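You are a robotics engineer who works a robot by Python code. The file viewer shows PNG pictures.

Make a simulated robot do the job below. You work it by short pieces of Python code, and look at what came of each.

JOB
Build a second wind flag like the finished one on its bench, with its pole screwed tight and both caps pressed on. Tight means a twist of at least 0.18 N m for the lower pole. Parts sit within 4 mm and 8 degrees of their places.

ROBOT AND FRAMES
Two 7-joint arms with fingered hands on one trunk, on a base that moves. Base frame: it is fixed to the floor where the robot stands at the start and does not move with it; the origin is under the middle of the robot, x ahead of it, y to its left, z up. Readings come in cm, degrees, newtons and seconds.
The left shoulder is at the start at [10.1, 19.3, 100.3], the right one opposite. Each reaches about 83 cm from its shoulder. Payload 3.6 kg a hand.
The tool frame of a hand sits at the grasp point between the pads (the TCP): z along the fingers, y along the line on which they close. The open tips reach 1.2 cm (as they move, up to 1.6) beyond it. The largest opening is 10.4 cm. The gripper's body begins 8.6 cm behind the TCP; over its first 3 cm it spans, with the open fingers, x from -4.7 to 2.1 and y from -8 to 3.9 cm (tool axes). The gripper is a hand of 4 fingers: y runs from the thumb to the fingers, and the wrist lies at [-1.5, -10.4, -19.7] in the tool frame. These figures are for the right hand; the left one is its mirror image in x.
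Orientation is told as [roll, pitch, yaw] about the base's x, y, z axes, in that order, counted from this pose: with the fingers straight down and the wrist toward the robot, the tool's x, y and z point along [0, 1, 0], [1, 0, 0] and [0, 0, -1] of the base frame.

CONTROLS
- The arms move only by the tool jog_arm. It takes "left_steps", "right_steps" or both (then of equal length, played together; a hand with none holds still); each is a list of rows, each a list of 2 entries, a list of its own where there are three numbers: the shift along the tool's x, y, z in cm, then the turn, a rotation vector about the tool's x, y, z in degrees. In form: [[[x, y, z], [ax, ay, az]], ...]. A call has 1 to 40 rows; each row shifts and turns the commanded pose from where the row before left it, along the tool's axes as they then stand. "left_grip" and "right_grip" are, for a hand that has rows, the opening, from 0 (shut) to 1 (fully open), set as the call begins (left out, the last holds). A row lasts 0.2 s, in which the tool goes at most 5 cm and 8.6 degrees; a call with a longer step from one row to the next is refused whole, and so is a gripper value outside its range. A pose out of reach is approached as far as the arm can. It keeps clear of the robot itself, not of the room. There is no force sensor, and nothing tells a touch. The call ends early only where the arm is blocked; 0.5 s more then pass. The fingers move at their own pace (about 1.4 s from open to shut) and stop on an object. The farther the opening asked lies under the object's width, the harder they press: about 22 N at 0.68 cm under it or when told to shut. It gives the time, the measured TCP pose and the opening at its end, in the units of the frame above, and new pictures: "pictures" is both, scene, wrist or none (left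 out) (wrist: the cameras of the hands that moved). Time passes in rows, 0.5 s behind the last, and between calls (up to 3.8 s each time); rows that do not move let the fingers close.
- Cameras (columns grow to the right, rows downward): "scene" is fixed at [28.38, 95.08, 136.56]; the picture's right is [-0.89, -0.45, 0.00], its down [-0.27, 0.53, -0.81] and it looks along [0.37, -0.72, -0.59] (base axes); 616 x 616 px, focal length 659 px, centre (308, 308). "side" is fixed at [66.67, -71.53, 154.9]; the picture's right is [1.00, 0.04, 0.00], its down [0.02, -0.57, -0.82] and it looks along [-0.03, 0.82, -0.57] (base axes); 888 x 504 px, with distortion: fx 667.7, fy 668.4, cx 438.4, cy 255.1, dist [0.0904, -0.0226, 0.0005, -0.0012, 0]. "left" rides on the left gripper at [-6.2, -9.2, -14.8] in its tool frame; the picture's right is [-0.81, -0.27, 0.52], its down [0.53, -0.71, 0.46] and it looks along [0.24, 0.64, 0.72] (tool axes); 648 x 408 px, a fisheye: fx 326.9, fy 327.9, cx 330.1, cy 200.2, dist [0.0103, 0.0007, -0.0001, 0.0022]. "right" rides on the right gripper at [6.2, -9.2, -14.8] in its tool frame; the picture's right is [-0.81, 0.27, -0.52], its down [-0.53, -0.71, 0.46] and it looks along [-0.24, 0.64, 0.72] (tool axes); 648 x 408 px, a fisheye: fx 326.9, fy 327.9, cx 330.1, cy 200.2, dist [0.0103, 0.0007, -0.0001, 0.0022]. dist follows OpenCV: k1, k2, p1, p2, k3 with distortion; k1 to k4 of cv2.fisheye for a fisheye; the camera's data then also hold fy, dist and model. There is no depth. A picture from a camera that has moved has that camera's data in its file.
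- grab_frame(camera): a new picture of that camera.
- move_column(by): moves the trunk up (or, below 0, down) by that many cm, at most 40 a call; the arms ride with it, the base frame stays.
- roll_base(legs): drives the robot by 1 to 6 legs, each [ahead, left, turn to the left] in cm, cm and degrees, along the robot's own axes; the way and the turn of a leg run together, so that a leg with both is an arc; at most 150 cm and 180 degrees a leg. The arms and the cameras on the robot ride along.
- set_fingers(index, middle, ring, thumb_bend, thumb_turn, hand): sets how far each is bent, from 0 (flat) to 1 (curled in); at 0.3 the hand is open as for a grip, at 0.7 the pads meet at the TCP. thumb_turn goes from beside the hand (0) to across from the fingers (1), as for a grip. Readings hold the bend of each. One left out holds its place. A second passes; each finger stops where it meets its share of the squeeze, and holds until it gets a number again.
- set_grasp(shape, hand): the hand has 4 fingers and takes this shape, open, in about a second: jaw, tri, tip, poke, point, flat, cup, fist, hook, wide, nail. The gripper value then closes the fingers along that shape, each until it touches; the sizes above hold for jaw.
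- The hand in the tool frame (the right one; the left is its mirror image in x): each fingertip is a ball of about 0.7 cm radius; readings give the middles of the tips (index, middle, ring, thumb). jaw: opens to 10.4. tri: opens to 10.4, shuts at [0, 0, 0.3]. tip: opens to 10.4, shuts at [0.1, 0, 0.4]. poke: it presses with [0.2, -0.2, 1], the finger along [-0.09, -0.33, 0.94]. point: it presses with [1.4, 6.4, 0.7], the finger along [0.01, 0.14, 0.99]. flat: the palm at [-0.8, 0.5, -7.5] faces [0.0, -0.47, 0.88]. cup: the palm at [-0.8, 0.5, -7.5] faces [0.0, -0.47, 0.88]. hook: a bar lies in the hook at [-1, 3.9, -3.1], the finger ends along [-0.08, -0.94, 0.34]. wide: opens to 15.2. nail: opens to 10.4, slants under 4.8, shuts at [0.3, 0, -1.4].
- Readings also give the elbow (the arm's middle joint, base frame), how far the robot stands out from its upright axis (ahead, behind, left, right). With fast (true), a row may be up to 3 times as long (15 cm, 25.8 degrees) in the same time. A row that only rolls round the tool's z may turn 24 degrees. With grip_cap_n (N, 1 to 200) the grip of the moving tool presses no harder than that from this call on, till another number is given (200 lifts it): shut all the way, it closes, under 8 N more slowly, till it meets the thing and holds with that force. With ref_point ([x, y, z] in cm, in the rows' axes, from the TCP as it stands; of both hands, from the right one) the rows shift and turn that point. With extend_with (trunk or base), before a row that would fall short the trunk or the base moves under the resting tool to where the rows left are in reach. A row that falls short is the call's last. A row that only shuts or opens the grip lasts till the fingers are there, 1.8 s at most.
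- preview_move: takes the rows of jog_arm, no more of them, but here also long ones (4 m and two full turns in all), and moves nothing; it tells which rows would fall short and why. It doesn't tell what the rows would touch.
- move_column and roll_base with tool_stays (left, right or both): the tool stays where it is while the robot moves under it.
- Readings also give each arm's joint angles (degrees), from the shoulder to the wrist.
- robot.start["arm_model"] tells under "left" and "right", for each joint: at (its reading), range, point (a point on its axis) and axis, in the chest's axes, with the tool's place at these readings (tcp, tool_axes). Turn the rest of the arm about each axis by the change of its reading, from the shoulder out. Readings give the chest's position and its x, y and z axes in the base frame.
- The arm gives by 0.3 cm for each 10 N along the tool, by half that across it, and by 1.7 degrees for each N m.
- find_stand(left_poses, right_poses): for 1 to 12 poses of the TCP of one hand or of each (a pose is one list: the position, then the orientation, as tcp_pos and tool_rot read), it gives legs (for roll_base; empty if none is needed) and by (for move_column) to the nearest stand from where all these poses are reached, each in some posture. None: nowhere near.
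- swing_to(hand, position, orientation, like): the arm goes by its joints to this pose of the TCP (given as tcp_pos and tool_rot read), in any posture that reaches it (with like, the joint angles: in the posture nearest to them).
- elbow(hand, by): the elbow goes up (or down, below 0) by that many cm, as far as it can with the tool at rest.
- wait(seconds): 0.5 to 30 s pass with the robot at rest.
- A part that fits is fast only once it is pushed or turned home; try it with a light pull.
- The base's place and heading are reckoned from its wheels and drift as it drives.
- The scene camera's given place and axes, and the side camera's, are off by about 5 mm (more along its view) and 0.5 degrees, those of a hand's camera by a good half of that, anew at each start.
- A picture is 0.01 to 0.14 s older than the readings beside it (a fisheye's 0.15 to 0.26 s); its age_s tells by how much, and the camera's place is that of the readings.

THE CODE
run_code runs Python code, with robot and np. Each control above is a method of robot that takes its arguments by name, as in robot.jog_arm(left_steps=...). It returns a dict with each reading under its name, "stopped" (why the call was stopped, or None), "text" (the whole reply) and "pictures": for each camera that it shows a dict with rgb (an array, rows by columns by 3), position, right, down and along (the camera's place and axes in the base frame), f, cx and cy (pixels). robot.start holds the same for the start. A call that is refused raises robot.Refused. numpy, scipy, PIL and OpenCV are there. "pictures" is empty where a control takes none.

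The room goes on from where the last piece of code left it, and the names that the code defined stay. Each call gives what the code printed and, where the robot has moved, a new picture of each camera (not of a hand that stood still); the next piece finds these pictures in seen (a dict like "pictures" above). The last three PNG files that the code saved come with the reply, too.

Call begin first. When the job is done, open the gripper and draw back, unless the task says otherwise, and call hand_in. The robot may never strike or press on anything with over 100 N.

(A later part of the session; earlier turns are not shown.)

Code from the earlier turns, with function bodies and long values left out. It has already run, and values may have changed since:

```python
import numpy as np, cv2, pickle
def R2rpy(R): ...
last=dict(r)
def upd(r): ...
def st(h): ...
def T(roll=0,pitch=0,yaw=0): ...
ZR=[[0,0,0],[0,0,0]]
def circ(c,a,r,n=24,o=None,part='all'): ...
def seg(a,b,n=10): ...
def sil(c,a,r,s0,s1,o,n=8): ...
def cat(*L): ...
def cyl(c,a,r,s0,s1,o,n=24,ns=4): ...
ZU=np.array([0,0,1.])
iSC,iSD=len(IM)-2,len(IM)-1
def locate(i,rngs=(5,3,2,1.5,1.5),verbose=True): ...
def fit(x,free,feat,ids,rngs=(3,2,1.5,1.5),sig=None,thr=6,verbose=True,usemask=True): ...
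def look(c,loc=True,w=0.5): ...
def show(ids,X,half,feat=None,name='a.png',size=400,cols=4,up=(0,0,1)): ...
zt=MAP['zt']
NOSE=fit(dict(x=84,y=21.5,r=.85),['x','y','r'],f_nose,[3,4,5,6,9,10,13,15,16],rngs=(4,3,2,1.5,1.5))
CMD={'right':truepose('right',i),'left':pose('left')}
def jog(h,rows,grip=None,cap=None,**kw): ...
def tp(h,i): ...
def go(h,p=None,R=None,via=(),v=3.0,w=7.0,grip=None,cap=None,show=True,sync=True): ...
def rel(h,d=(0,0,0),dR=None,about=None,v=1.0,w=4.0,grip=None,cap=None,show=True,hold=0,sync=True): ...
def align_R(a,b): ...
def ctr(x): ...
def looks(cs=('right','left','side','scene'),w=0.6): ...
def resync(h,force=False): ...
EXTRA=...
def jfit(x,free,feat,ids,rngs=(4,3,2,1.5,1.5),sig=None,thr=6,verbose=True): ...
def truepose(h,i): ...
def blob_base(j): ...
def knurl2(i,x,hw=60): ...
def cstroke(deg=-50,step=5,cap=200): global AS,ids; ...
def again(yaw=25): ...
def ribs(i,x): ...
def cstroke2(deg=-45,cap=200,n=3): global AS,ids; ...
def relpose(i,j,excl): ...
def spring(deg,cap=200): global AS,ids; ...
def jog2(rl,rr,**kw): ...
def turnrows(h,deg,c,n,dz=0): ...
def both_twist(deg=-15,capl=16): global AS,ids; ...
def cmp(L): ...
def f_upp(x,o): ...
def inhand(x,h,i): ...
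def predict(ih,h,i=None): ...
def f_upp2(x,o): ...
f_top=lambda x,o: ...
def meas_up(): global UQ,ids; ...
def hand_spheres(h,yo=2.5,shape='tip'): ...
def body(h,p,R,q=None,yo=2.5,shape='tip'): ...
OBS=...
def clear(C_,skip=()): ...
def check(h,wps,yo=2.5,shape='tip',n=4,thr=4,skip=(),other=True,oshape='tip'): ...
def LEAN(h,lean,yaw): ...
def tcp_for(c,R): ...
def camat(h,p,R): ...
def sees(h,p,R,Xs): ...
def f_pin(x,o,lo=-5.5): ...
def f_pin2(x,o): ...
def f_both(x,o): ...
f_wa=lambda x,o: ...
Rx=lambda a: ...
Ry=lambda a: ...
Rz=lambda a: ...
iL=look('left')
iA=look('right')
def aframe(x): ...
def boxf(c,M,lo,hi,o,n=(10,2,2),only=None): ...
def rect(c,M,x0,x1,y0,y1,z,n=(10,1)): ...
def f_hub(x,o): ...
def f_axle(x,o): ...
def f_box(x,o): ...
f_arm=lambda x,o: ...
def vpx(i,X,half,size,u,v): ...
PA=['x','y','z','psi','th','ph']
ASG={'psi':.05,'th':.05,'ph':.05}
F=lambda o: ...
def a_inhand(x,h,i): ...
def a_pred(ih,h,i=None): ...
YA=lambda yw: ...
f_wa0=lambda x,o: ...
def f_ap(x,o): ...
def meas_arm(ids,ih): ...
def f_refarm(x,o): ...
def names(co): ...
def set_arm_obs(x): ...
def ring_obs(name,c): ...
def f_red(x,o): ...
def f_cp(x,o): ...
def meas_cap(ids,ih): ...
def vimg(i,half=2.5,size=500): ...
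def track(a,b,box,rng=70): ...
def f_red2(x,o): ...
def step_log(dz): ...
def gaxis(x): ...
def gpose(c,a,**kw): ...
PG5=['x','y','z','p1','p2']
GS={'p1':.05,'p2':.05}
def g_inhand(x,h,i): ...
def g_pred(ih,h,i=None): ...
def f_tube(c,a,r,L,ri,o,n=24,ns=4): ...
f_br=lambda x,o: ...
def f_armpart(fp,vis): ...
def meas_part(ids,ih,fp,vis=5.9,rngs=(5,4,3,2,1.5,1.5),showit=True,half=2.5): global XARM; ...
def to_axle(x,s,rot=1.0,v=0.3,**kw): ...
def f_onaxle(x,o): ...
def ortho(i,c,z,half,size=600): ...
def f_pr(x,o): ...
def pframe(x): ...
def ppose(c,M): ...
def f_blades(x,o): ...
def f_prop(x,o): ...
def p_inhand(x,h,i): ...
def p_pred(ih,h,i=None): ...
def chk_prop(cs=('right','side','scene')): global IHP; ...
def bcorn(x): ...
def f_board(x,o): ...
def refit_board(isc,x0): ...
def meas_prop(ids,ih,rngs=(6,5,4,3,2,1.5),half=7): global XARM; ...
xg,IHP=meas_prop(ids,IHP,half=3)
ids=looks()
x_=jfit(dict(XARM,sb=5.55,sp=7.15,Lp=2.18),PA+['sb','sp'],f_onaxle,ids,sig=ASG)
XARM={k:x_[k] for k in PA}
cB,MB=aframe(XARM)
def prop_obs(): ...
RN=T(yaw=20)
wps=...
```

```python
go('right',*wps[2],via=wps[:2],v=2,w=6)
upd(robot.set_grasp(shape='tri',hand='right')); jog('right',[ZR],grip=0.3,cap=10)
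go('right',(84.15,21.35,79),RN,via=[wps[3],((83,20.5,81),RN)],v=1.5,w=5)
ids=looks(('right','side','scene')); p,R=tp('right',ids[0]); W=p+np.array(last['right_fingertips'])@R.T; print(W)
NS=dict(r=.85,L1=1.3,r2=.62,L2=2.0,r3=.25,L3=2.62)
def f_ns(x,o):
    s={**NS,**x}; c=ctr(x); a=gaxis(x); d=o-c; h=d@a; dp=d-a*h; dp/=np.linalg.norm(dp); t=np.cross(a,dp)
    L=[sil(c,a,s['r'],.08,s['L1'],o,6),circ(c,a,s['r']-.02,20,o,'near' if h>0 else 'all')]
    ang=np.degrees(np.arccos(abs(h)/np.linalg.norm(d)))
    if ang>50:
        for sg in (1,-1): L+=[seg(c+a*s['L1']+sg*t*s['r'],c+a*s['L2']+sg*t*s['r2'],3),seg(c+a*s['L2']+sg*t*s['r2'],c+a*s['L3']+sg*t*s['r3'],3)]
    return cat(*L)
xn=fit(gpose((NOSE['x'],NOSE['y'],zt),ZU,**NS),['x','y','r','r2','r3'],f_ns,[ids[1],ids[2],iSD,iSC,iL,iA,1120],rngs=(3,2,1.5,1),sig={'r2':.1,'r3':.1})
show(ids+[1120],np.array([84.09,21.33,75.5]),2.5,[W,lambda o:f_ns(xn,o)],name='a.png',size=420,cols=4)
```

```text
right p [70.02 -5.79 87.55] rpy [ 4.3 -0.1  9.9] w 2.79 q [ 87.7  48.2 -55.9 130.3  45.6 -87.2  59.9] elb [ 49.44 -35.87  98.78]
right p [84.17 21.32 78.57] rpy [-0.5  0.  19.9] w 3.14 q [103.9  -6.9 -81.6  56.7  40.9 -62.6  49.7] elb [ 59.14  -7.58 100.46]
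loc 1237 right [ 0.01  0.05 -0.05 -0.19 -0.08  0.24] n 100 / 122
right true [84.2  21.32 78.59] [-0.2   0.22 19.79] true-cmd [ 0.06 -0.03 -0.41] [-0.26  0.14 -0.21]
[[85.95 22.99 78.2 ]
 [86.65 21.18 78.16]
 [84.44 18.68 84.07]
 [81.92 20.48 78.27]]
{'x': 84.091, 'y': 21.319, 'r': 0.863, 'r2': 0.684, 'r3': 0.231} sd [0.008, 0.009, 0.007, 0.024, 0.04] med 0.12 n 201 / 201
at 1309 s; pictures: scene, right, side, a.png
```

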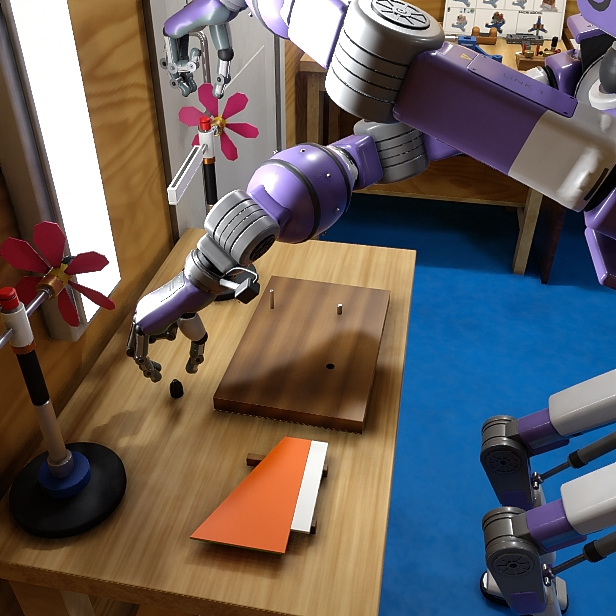

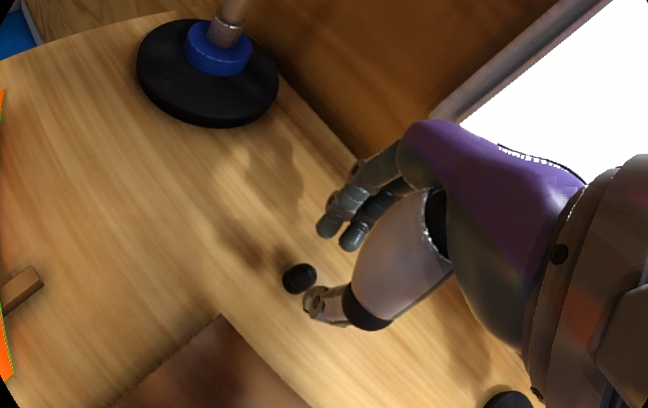

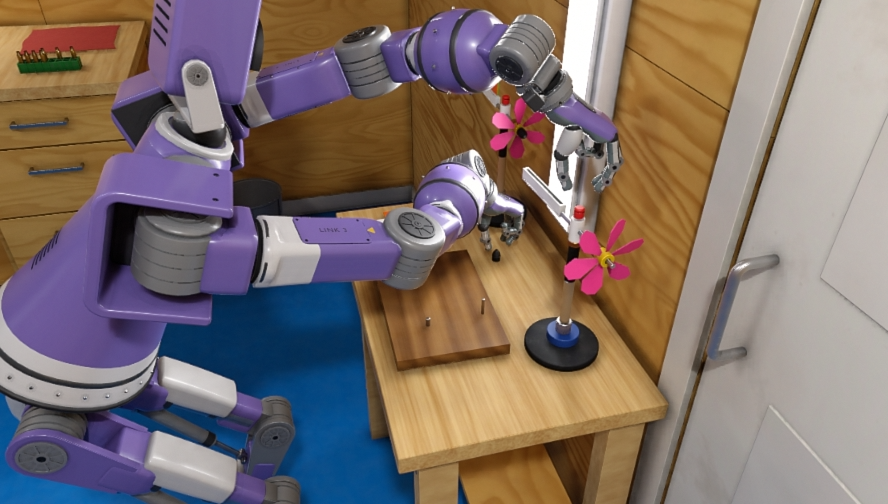

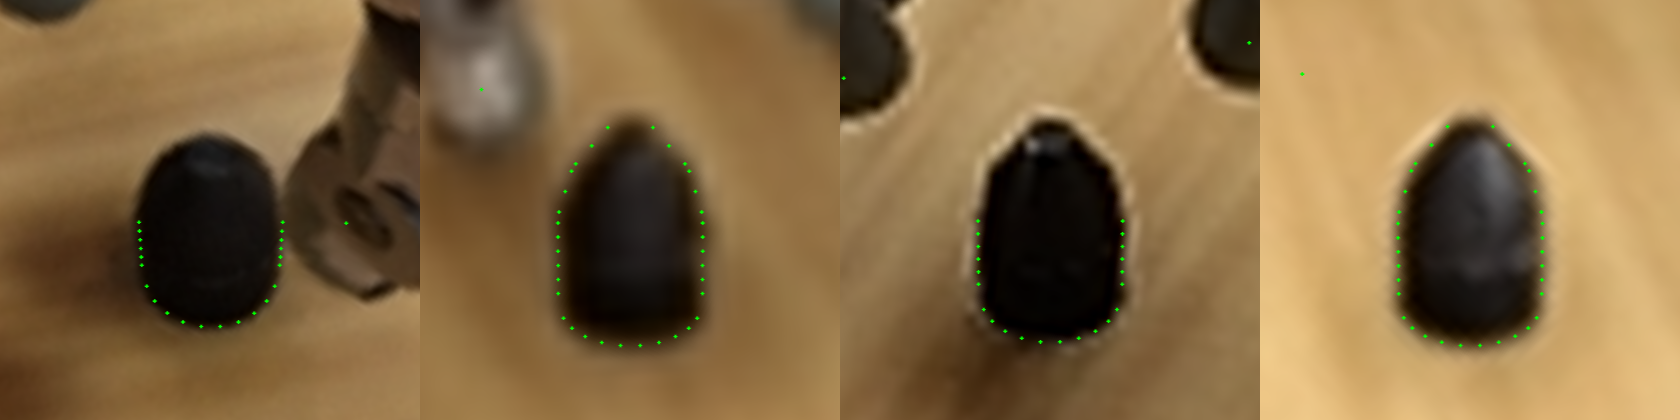

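```python
import inspect
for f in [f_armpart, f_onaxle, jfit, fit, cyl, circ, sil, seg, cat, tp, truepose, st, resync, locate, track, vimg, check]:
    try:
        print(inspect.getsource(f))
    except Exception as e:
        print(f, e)
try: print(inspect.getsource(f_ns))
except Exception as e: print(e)
print(EXTRA['nose'], OBS['nose'])
ids=looks()
show(ids,(84.09,21.32,zt+2.5),6,name='a.png',size=420)
st('right')
```

```text
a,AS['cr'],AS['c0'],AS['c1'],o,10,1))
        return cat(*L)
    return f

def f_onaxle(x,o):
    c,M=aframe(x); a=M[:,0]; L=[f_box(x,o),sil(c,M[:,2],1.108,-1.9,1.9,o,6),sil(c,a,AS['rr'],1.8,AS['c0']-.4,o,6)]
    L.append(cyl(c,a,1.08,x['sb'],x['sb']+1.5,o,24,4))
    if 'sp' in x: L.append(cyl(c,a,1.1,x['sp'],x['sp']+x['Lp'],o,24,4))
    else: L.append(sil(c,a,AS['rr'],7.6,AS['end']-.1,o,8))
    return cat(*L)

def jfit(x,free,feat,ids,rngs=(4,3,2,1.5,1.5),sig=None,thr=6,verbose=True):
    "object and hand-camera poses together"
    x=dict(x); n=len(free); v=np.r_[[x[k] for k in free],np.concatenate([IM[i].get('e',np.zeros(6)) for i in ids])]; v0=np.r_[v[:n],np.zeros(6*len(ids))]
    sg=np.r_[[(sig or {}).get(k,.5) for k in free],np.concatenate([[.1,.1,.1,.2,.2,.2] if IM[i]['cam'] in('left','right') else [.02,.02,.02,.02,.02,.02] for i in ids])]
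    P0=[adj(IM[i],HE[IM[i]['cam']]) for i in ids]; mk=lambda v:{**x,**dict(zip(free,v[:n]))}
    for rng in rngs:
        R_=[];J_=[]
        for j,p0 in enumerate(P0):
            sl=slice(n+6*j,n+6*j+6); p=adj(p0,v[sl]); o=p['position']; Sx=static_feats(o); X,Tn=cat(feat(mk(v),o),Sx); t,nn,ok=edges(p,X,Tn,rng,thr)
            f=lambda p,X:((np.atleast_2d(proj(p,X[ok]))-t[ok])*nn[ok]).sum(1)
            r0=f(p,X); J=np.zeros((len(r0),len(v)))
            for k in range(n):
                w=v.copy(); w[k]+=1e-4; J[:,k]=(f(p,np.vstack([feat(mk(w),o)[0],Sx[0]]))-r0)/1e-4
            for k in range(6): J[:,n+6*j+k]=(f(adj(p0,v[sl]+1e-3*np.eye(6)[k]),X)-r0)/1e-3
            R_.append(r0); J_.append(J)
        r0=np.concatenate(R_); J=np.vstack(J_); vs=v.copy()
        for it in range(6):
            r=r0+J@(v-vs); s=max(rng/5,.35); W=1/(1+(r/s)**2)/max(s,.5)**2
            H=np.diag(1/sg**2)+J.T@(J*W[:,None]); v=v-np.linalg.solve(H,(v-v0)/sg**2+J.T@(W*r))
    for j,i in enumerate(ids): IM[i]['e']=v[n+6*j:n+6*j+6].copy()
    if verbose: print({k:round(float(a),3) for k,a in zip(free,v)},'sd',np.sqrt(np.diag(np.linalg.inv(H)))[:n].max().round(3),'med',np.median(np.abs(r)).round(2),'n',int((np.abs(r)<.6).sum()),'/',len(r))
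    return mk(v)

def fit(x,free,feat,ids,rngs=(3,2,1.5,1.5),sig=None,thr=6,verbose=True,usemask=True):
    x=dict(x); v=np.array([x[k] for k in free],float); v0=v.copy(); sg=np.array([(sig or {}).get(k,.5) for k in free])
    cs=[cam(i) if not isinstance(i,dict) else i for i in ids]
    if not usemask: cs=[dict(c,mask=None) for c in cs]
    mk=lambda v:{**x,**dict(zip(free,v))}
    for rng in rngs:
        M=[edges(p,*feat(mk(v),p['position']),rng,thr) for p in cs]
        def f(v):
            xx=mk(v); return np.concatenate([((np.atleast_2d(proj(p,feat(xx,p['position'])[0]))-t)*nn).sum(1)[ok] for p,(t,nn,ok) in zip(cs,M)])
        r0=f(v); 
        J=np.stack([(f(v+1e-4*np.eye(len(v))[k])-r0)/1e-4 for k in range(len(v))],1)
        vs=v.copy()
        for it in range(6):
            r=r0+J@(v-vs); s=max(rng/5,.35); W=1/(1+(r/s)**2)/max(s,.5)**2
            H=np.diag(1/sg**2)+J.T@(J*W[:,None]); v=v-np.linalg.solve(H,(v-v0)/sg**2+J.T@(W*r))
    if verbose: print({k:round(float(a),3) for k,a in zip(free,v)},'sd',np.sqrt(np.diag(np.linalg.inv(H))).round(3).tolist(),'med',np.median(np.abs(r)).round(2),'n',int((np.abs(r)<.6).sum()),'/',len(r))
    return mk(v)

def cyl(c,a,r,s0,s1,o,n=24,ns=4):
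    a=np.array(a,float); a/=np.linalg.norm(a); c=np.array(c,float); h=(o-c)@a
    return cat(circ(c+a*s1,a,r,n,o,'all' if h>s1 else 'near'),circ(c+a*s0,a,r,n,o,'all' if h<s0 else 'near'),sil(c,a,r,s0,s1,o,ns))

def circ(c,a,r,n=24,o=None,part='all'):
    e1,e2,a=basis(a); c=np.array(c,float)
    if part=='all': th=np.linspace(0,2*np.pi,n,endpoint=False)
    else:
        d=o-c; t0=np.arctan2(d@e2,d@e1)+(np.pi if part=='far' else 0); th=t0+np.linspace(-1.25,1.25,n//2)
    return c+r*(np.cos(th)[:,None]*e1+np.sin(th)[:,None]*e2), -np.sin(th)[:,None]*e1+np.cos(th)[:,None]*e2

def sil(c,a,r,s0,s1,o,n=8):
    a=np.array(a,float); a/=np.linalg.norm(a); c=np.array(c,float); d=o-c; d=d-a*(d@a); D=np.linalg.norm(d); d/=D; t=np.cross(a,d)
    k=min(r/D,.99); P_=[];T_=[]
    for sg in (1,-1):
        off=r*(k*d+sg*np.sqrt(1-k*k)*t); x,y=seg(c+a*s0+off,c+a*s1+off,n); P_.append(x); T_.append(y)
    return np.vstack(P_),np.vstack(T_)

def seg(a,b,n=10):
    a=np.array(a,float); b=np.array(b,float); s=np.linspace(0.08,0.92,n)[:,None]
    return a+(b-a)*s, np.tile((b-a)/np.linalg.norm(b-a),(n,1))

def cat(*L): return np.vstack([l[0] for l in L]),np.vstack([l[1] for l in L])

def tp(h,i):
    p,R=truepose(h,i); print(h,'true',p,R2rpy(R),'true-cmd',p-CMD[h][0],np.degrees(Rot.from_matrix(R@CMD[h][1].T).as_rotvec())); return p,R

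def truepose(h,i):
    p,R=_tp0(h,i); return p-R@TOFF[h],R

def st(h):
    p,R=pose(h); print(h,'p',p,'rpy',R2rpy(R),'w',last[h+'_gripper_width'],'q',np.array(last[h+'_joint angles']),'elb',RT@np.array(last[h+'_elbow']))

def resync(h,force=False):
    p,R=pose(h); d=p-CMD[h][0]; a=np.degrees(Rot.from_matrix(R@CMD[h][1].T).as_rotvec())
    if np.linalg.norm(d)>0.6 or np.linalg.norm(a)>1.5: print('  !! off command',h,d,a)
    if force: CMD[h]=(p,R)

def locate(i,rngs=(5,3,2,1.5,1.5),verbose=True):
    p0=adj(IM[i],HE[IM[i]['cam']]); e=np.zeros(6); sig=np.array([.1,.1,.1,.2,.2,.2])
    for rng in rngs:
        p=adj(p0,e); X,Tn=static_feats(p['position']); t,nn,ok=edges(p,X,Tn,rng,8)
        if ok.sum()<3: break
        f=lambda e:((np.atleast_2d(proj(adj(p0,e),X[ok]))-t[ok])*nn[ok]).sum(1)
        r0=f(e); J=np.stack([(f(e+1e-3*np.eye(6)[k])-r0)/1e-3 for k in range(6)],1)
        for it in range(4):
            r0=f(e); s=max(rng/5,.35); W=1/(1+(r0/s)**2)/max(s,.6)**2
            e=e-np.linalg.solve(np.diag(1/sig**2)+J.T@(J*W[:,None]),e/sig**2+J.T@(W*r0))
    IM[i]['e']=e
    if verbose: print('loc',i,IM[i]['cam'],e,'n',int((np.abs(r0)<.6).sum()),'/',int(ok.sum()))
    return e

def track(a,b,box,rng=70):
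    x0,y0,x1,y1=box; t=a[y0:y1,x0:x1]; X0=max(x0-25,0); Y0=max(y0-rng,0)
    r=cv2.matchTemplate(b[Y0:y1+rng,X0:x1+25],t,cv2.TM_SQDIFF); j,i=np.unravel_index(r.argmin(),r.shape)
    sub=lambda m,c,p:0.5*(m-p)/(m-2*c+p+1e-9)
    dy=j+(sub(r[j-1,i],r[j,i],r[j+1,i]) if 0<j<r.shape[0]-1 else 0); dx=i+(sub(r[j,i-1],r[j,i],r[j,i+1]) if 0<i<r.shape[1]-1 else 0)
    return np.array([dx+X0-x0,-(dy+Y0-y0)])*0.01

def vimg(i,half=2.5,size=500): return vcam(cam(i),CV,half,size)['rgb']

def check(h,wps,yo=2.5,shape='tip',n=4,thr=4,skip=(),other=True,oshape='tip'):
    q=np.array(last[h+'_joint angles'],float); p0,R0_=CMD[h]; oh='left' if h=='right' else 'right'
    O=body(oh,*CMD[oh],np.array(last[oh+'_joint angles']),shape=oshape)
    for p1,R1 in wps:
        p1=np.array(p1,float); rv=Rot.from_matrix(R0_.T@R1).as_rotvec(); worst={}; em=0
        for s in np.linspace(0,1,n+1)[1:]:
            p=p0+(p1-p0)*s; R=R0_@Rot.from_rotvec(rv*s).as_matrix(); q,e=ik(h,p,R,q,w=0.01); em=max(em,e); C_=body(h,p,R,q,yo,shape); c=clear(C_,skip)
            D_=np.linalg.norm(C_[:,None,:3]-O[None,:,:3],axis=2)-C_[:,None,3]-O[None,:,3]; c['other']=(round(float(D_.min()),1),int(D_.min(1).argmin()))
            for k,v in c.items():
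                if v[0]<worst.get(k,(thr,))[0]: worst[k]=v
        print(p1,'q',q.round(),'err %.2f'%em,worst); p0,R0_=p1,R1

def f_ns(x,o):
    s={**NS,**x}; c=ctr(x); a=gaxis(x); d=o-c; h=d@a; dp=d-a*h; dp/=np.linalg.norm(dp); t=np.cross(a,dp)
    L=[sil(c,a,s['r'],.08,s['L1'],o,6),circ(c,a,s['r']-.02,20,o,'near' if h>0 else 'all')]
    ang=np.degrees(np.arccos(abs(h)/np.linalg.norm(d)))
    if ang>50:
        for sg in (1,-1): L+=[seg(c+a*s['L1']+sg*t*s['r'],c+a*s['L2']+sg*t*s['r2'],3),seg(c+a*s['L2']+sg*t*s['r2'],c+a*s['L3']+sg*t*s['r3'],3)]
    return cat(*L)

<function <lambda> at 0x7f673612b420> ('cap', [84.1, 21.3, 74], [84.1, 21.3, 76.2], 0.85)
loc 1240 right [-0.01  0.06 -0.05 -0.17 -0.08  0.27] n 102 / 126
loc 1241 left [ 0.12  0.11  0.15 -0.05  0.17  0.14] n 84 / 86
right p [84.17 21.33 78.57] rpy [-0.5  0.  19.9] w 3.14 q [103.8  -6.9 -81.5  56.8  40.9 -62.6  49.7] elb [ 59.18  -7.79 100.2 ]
at 1310 s; pictures: scene, side, a.png
```

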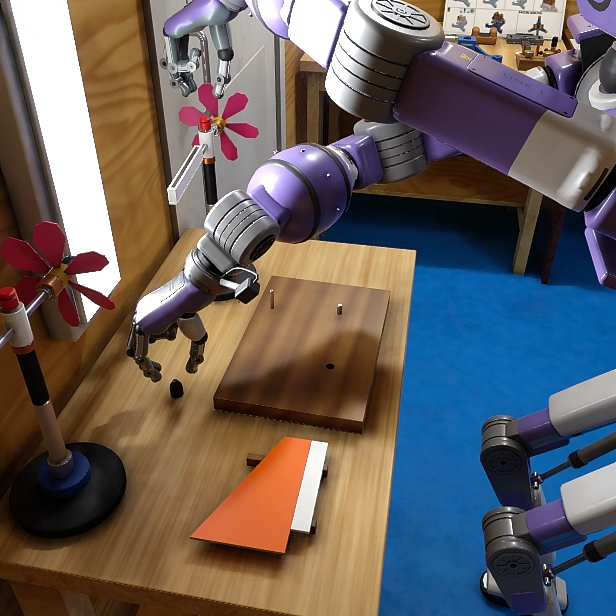

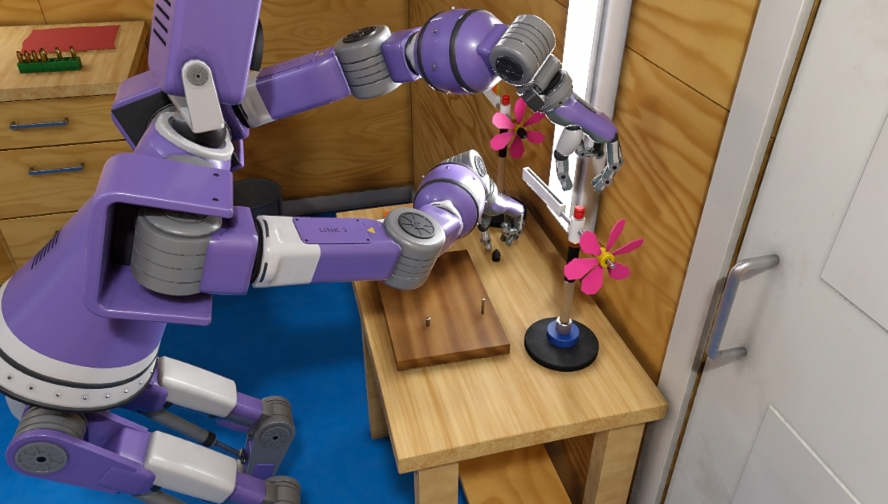

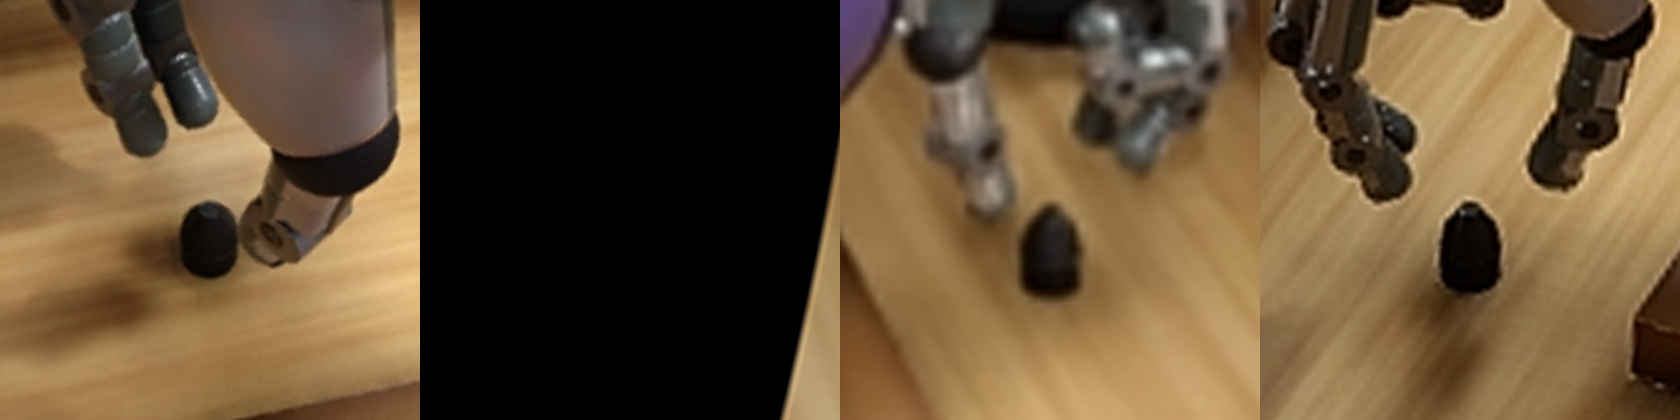

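```python
NS.update(r=.863,r2=.684,r3=.23)
rel('right',(0,0,-2.4),v=0.8,show=False,sync=False)
rel('right',(0,0,-0.7),v=0.3,show=False,sync=False,hold=1)
ids=looks(('right','side','scene'))
tp('right',ids[0])
xn=gpose((84.09,21.32,zt),(0,0,1))
show(ids,(84.09,21.32,zt+1.3),3.5,lambda o:f_ns(xn,o),name='a.png',size=500,cols=3)
print({k:v for k,v in last.items() if 'right' in k and ('tip' in k or 'finger' in k)})
```

```text
loc 1244 right [ 0.04  0.02  0.13 -0.1  -0.08  0.14] n 71 / 92
right true [84.17 21.34 75.36] [-0.24  0.13 19.77] true-cmd [ 0.02 -0.01 -0.53] [-0.27  0.04 -0.23]
{'right_fingertips': [[0.98, 2.21, 0.38], [-0.96, 2.26, 0.43], [-2.59, -0.69, -5.47], [-0.02, -2.43, 0.33]]}
at 1313 s; pictures: scene, right, side, a.png
```

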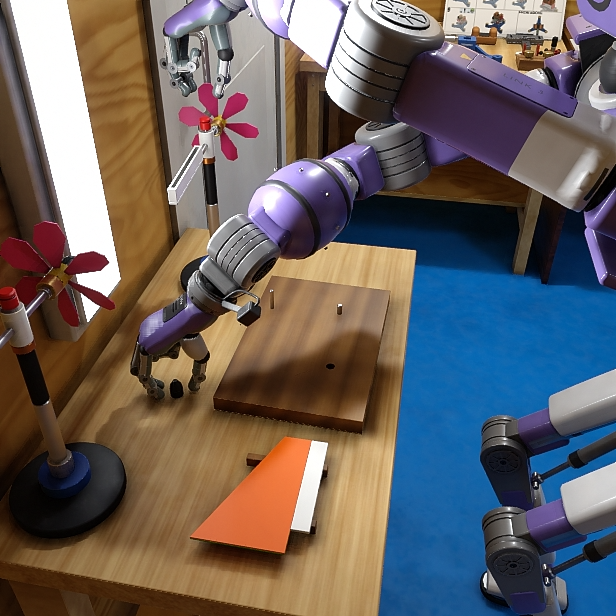

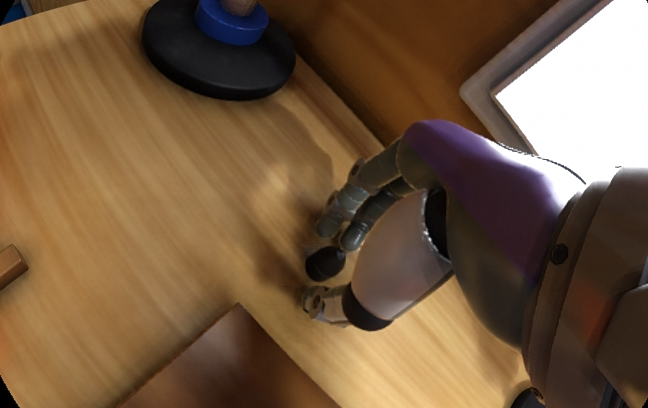

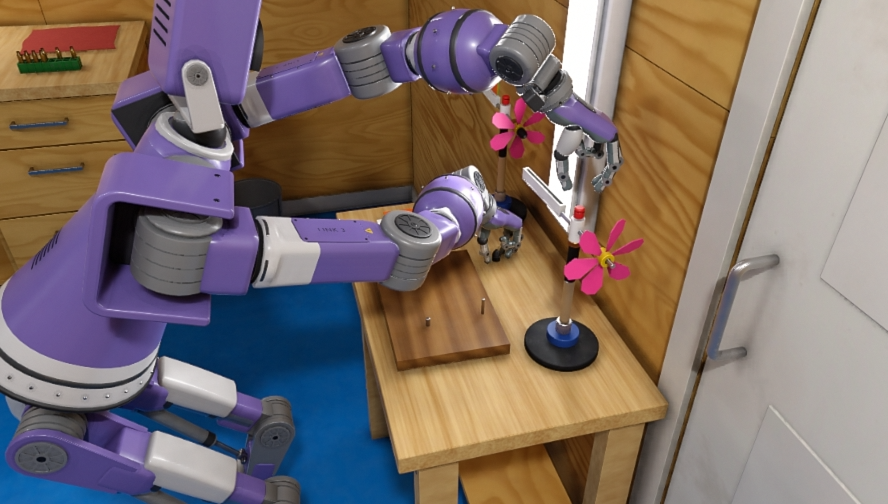

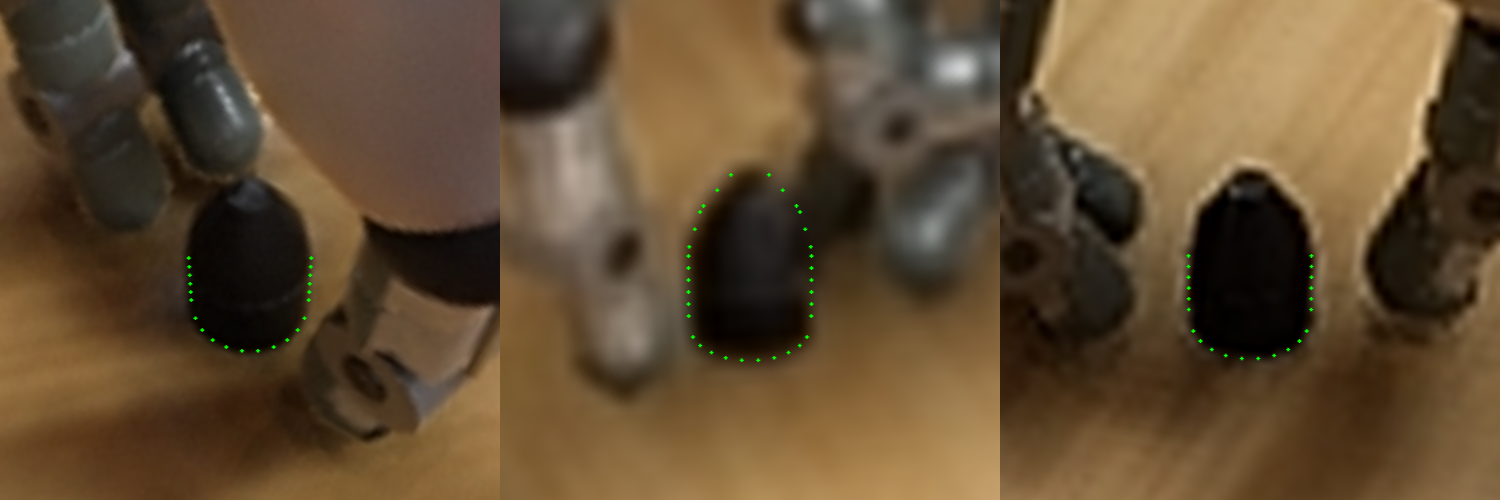

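```python
jog('right',[ZR]*10,grip=0.0,cap=7)
print(last['right_gripper_width'],last['right_fingertips'])
jog('right',[ZR]*4,grip=0.0,cap=10)
print(last['right_gripper_width'],last['right_fingertips'])
i0=look('right')
EXTRA.pop('nose'); OBS.pop('nose')
rel('right',(0,0,2.0),v=0.5,show=False,sync=False,hold=1)
ids=looks(('right','side','scene'))
p,R=tp('right',ids[0])
xn=gpose(p+R@np.array([0,-.05,1.24]),-R[:,2])
xn=jfit(xn,PG5,f_ns,ids,sig=GS)
ihn=g_inhand(xn,'right',ids[0]); print(ihn)
show([i0]+ids,ctr(xn)+np.array([0,0,1.]),3.5,lambda o:f_ns(xn,o),name='a.png',size=420,cols=4)
print(last['right_gripper_width'],last['right_fingertips'])
```

```text
0.84 [[0.93, 0.86, 0.4], [-0.79, 0.78, 0.31], [-2.51, -0.64, -6.46], [-0.08, -1.69, 0.31]]
0.92 [[0.93, 0.86, 0.4], [-0.94, 0.82, 0.47], [-2.51, -0.4, -6.56], [-0.01, -1.61, 0.3]]
loc 1247 right [ 0.04  0.05  0.11 -0.1  -0.11  0.21] n 64 / 81
loc 1248 right [ 0.02  0.03  0.06 -0.18 -0.1   0.27] n 79 / 98
right true [84.18 21.23 77.32] [-0.17  0.17 19.72] true-cmd [ 0.03 -0.12 -0.58] [-0.22  0.1  -0.28]
{'x': 83.879, 'y': 21.131, 'z': 76.07, 'p1': 0.043, 'p2': 0.007} sd 0.032 med 0.25 n 539 / 706
(array([ 0.02, -0.31,  1.26]), array([-0.01,  0.04, -1.  ]))
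0.86 [[0.85, 0.82, 0.35], [-0.81, 0.66, 0.41], [-2.51, -0.4, -6.56], [-0.01, -1.61, 0.3]]
at 1319 s; pictures: scene, right, side, a.png
```

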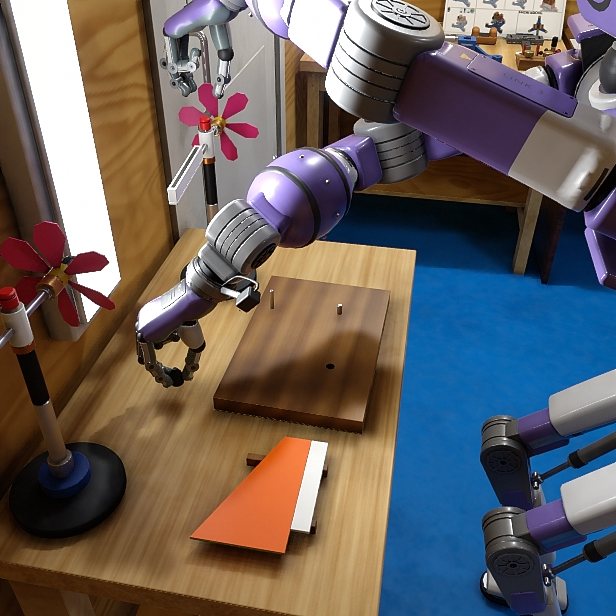

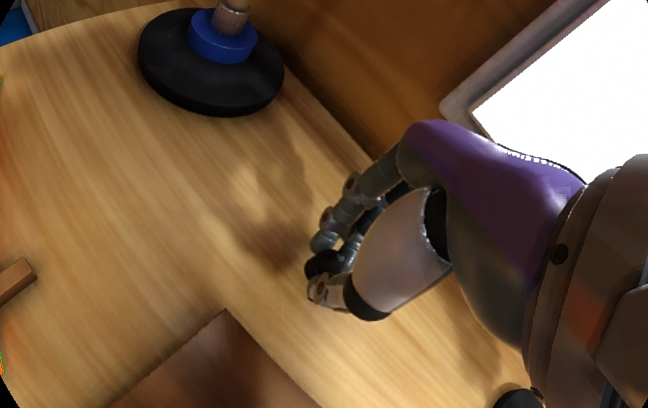

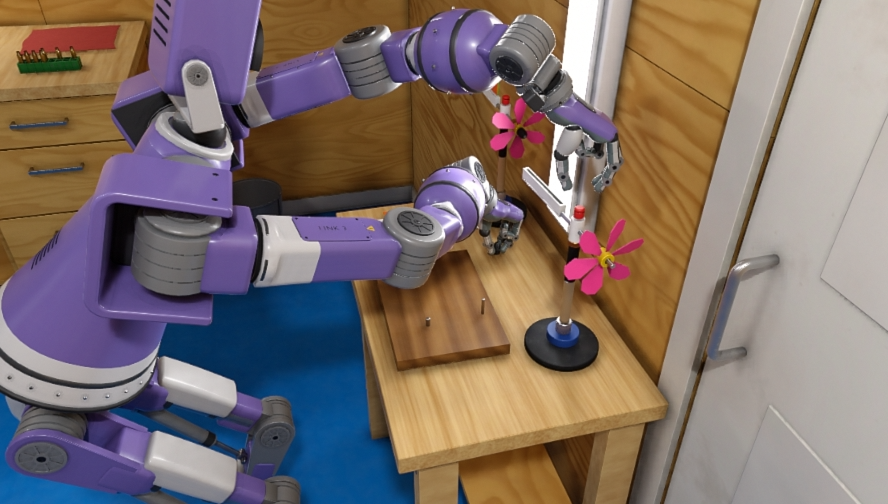

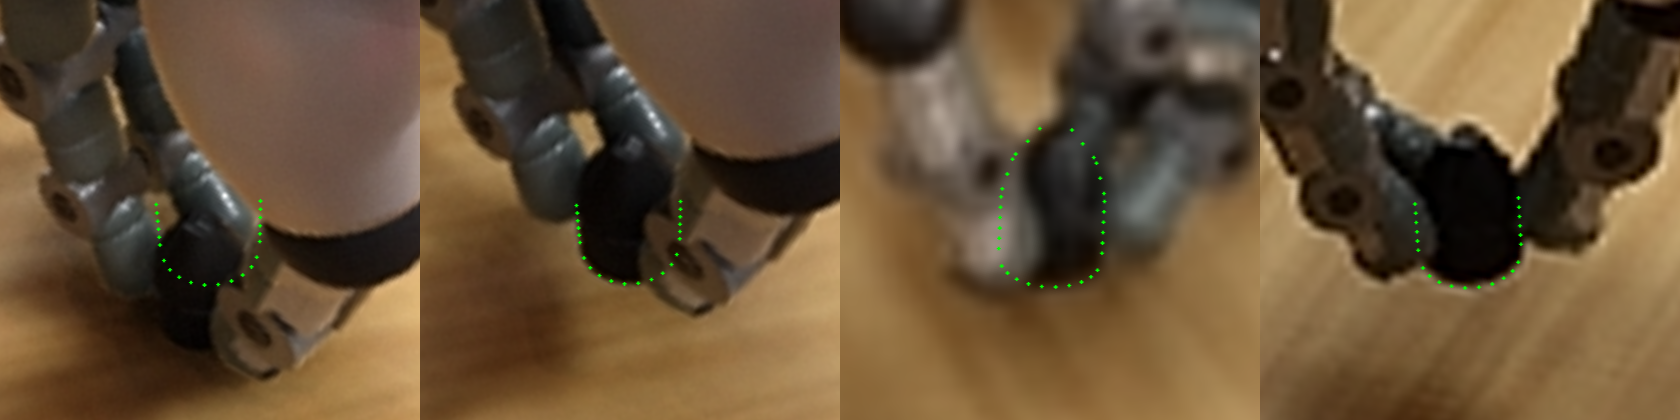

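```python
c,M=aframe(XARM)
Rh=Ry(10)@T(roll=90); Rf=align_R(Rh@ihn[1],M[:,0])@Rh
pf=c+M[:,0]*12.2-Rf@ihn[0]; print(pf,R2rpy(Rf))
wps=[((83,20.5,81),RN),((76,14,85),RN),((70,-6,88),T(roll=5,yaw=10)),((72,-19,92),Ry(5)@T(roll=45)),((77,-23,97),Ry(8)@T(roll=75)),((83,-22,99),Rf),(pf,Rf)]
check('right',wps,yo=1.5,shape='tip')
```

```text
[ 87.96 -20.46  98.64] [89.33  9.95  2.09]
[83.  20.5 81. ] q [107.  -3. -84.  65.  44. -66.  54.] err 0.00 {'table': (3.5, 0)}
[76. 14. 85.] q [108.  14. -82.  98.  44. -79.  64.] err 0.01 {}
[70. -6. 88.] q [105.  54. -75. 130.  51. -77.  68.] err 0.00 {}
[ 72. -19.  92.] q [ 94.  83. -67. 112. 108. -38.  34.] err 0.02 {}
[ 77. -23.  97.] q [ 85.  77. -58.  88. 154. -45.   7.] err 0.01 {}
[ 83. -22.  99.] q [ 88.  63. -56.  71. 159. -52.   9.] err 0.00 {'axle': (3.5, 0)}
[ 87.96 -20.46  98.64] q [ 95.  52. -58.  55. 154. -57.  10.] err 0.00 {'axle': (1.4, 0), 'mp3': (3.9, 5), 'handle': (1.9, 4), 'handle2': (3.8, 17)}
at 1319 s; pictures: none, as the robot has not moved
```

```python
print([ (j['range']) for j in robot.start['arm_model']['right']['joints']] if 'joints' in robot.start['arm_model']['right'] else robot.start['arm_model']['right'])
go('right',(70,-6,88),T(roll=5,yaw=10),via=[((83,20.5,81),RN),((76,14,85),RN)],v=2.0,w=5)
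go('right',(77,-23,97),Ry(8)@T(roll=75),via=[((72,-19,92),Ry(5)@T(roll=45))],v=2.0,w=5)
print(last['right_fingertips'])
```

```text
{'at': [161.68, 15.16, -71.58, 107.33, -87.62, 107.67, -87.91], 'range': [[-66.0, 170.0], [-23.0, 147.0], [-147.0, 147.0], [2.0, 144.0], [-164.0, 164.0], [-115.0, 115.0], [-172.0, 172.0]], 'point': [[2.0, -12.46, 0.0], [2.0, -19.26, 0.0], [4.84, -21.71, 8.58], [10.82, -24.75, 29.56], [8.69, -15.91, 32.84], [2.77, 2.74, 33.75], [8.08, 2.74, 32.31]], 'axis': [[0.0, -1.0, 0.0], [0.9493, 0.0, -0.3144], [0.3034, -0.2615, 0.9163], [-0.9267, -0.3049, 0.2198], [-0.3022, 0.9521, 0.0466], [-0.2618, -0.0359, -0.9645], [0.9651, 0.0003, -0.262]], 'slides': [False, False, False, False, False, False, False], 'tcp': [23.11, 4.25, 24.57], 'tool_axes': [[-0.0001, 1.0, 0.0007], [0.79, -0.0003, 0.6131], [0.6131, 0.0007, -0.79]]}
right p [69.93 -5.95 87.88] rpy [ 4.6 -0.1 10.2] w 0.9 q [105.2  53.7 -75.4 130.5  50.3 -77.5  68. ] elb [ 50.12 -37.8  104.32]
right p [ 76.81 -22.78  96.94] rpy [74.5  7.7 -0.2] w 0.98 q [ 88.   77.8 -62.2  89.  155.1 -43.9   5.7] elb [ 38.2  -44.12 105.58]
[[0.92, 0.95, 0.39], [-0.88, 0.85, 0.36], [-2.51, -0.4, -6.56], [0.13, -1.6, 0.3]]
at 1327 s; pictures: scene, right, side
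```

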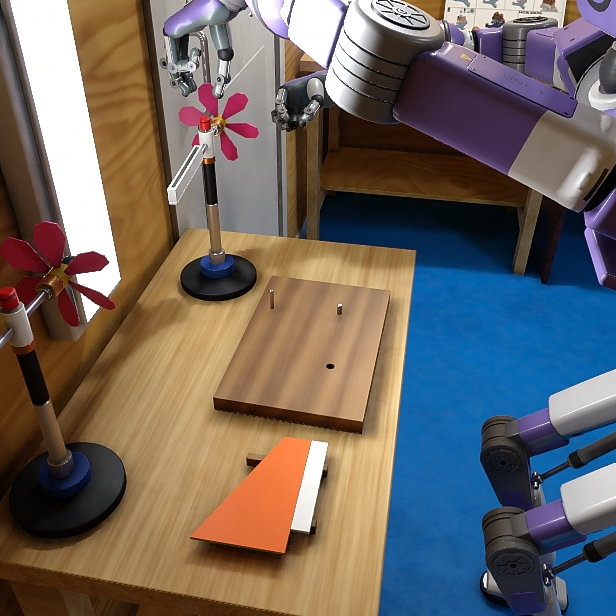

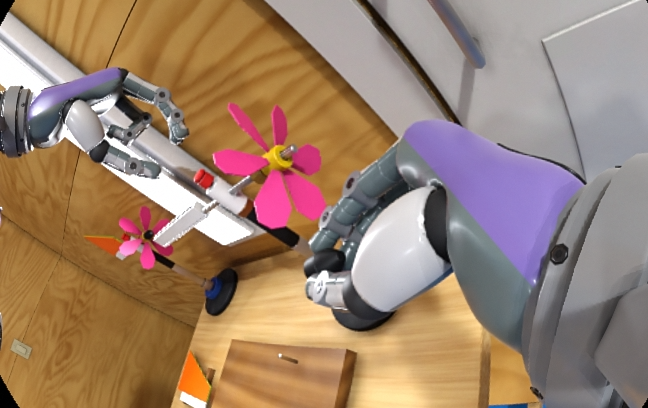

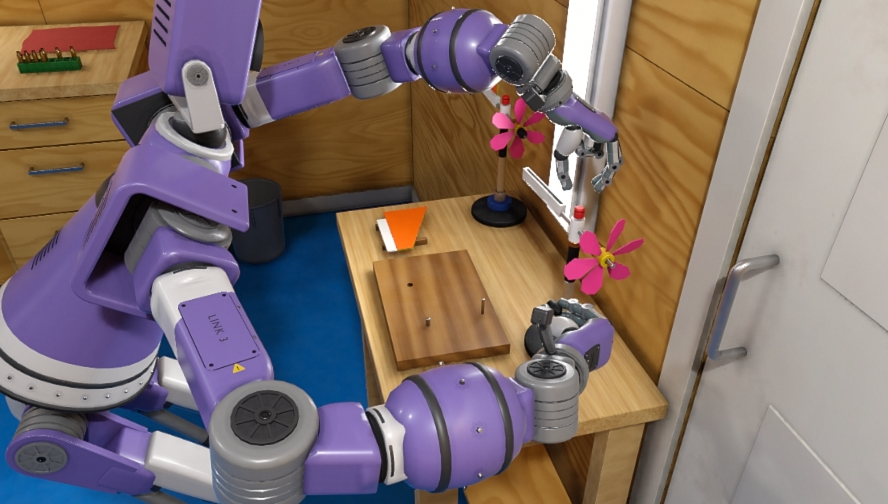

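```python
upd(robot.elbow(hand='right',by=-10)); st('right')
go('right',(83,-21.5,99),Rf,v=1.5,w=4)
go('right',pf+np.array([0,0,0.1]),Rf,v=1.0,w=4)
ids=looks()
x=meas_part(ids,ihn,f_ns,vis=9.5,half=3)
```

```text
right p [ 76.86 -22.78  96.97] rpy [74.5  7.8 -0.3] w 0.82 q [ 54.6  59.8  -7.4  89.  119.9 -59.2  26.8] elb [ 38.75 -40.98  96.17]
right p [ 83.04 -21.32  98.84] rpy [89.   9.9  2.1] w 0.87 q [ 69.3  47.3 -13.   71.5 121.8 -64.1  27.2] elb [ 45.29 -36.43  94.09]
right p [ 87.81 -20.43  98.65] rpy [88.8  9.9  2.1] w 0.97 q [ 81.2  39.9 -17.5  55.9 117.7 -67.7  22.8] elb [ 50.37 -33.45  95.99]
loc 1251 right [ 0.11 -0.15 -0.2   0.06 -0.09  0.  ] n 75 / 86
loc 1252 left [ 0.12  0.11  0.15 -0.07  0.17  0.1 ] n 82 / 86
arm [86.68 -7.02 98.72] psi -85.44 th 0.28 | part s 12.33 lat -0.113 up 0.232 | tilt lat 0.9 up -2.6 w 0.97
right true [ 87.9  -20.42  98.72] [88.92  9.7   2.32] true-cmd [-0.06  0.05 -0.02] [-0.39 -0.27  0.3 ]
at 1333 s; pictures: scene, right, side, a.png
```

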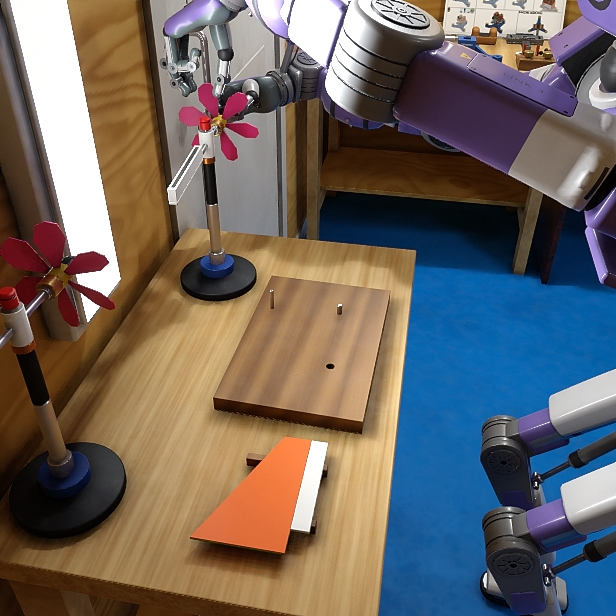

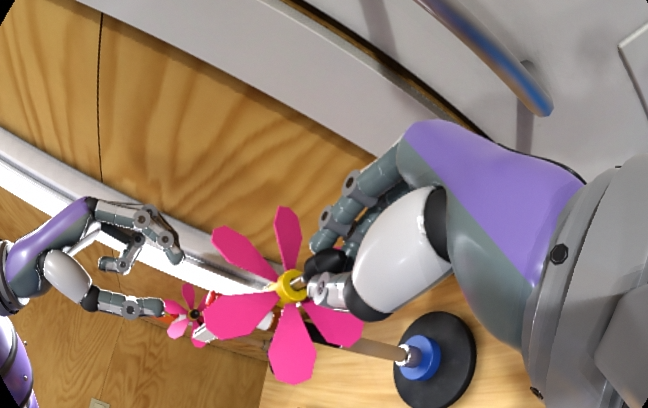

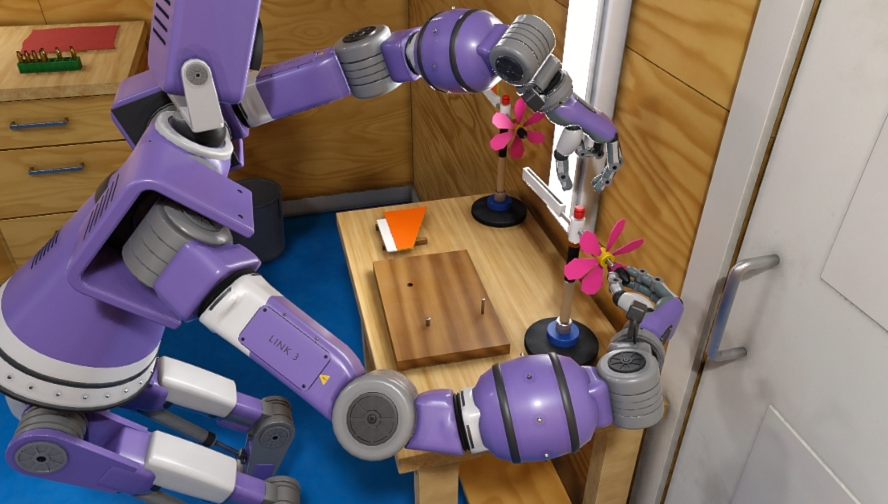

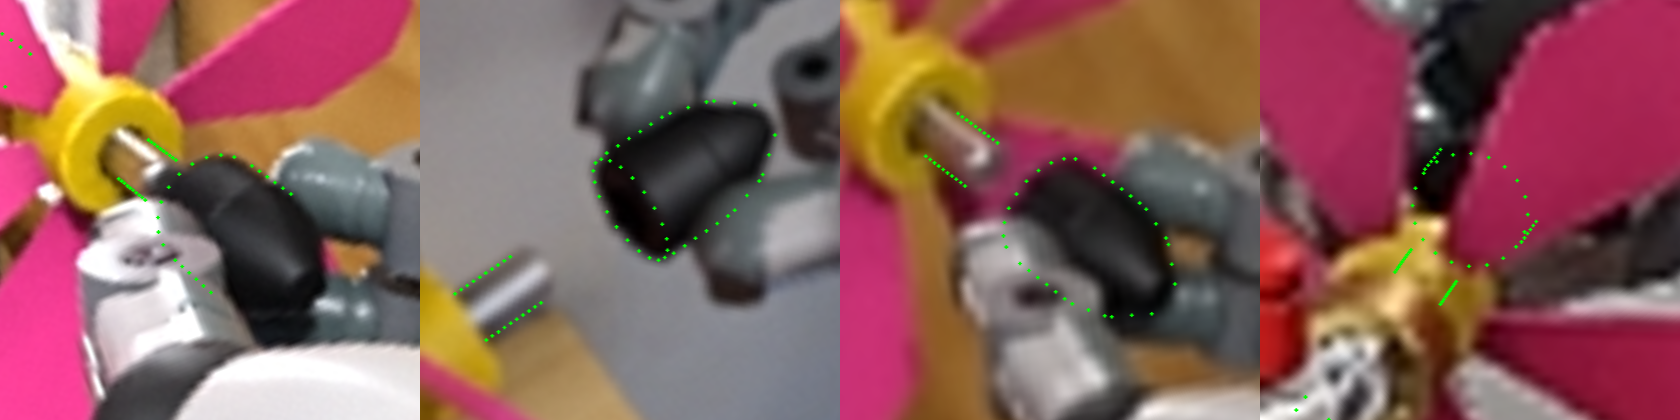

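```python
ihn=g_inhand(x,'right',ids[0]); print(ihn)
to_axle(x,11.1,rot=0.8)
ids=looks()
x=meas_part(ids,ihn,f_ns,vis=9.5,half=2.5)
ihn=g_inhand(x,'right',ids[0]); print(ihn)
```

```text
(array([ 0.14, -0.33,  1.11]), array([-0.06,  0.06, -1.  ]))
loc 1255 right [ 0.03 -0.06 -0.12  0.16 -0.11  0.16] n 98 / 117
loc 1256 left [ 0.11  0.11  0.15 -0.08  0.16  0.09] n 79 / 86
arm [86.72 -7.   98.64] psi -85.33 th 0.48 | part s 11.13 lat -0.009 up 0.134 | tilt lat 0.3 up -0.2 w 0.97
right true [ 87.92 -19.27  98.58] [86.85  9.6   0.47] true-cmd [-0.04 -0.03  0.02] [-0.4  -0.26 -0.45]
(array([ 0.11, -0.31,  1.17]), array([-0.05,  0.08, -1.  ]))
at 1335 s; pictures: scene, right, side, a.png
```

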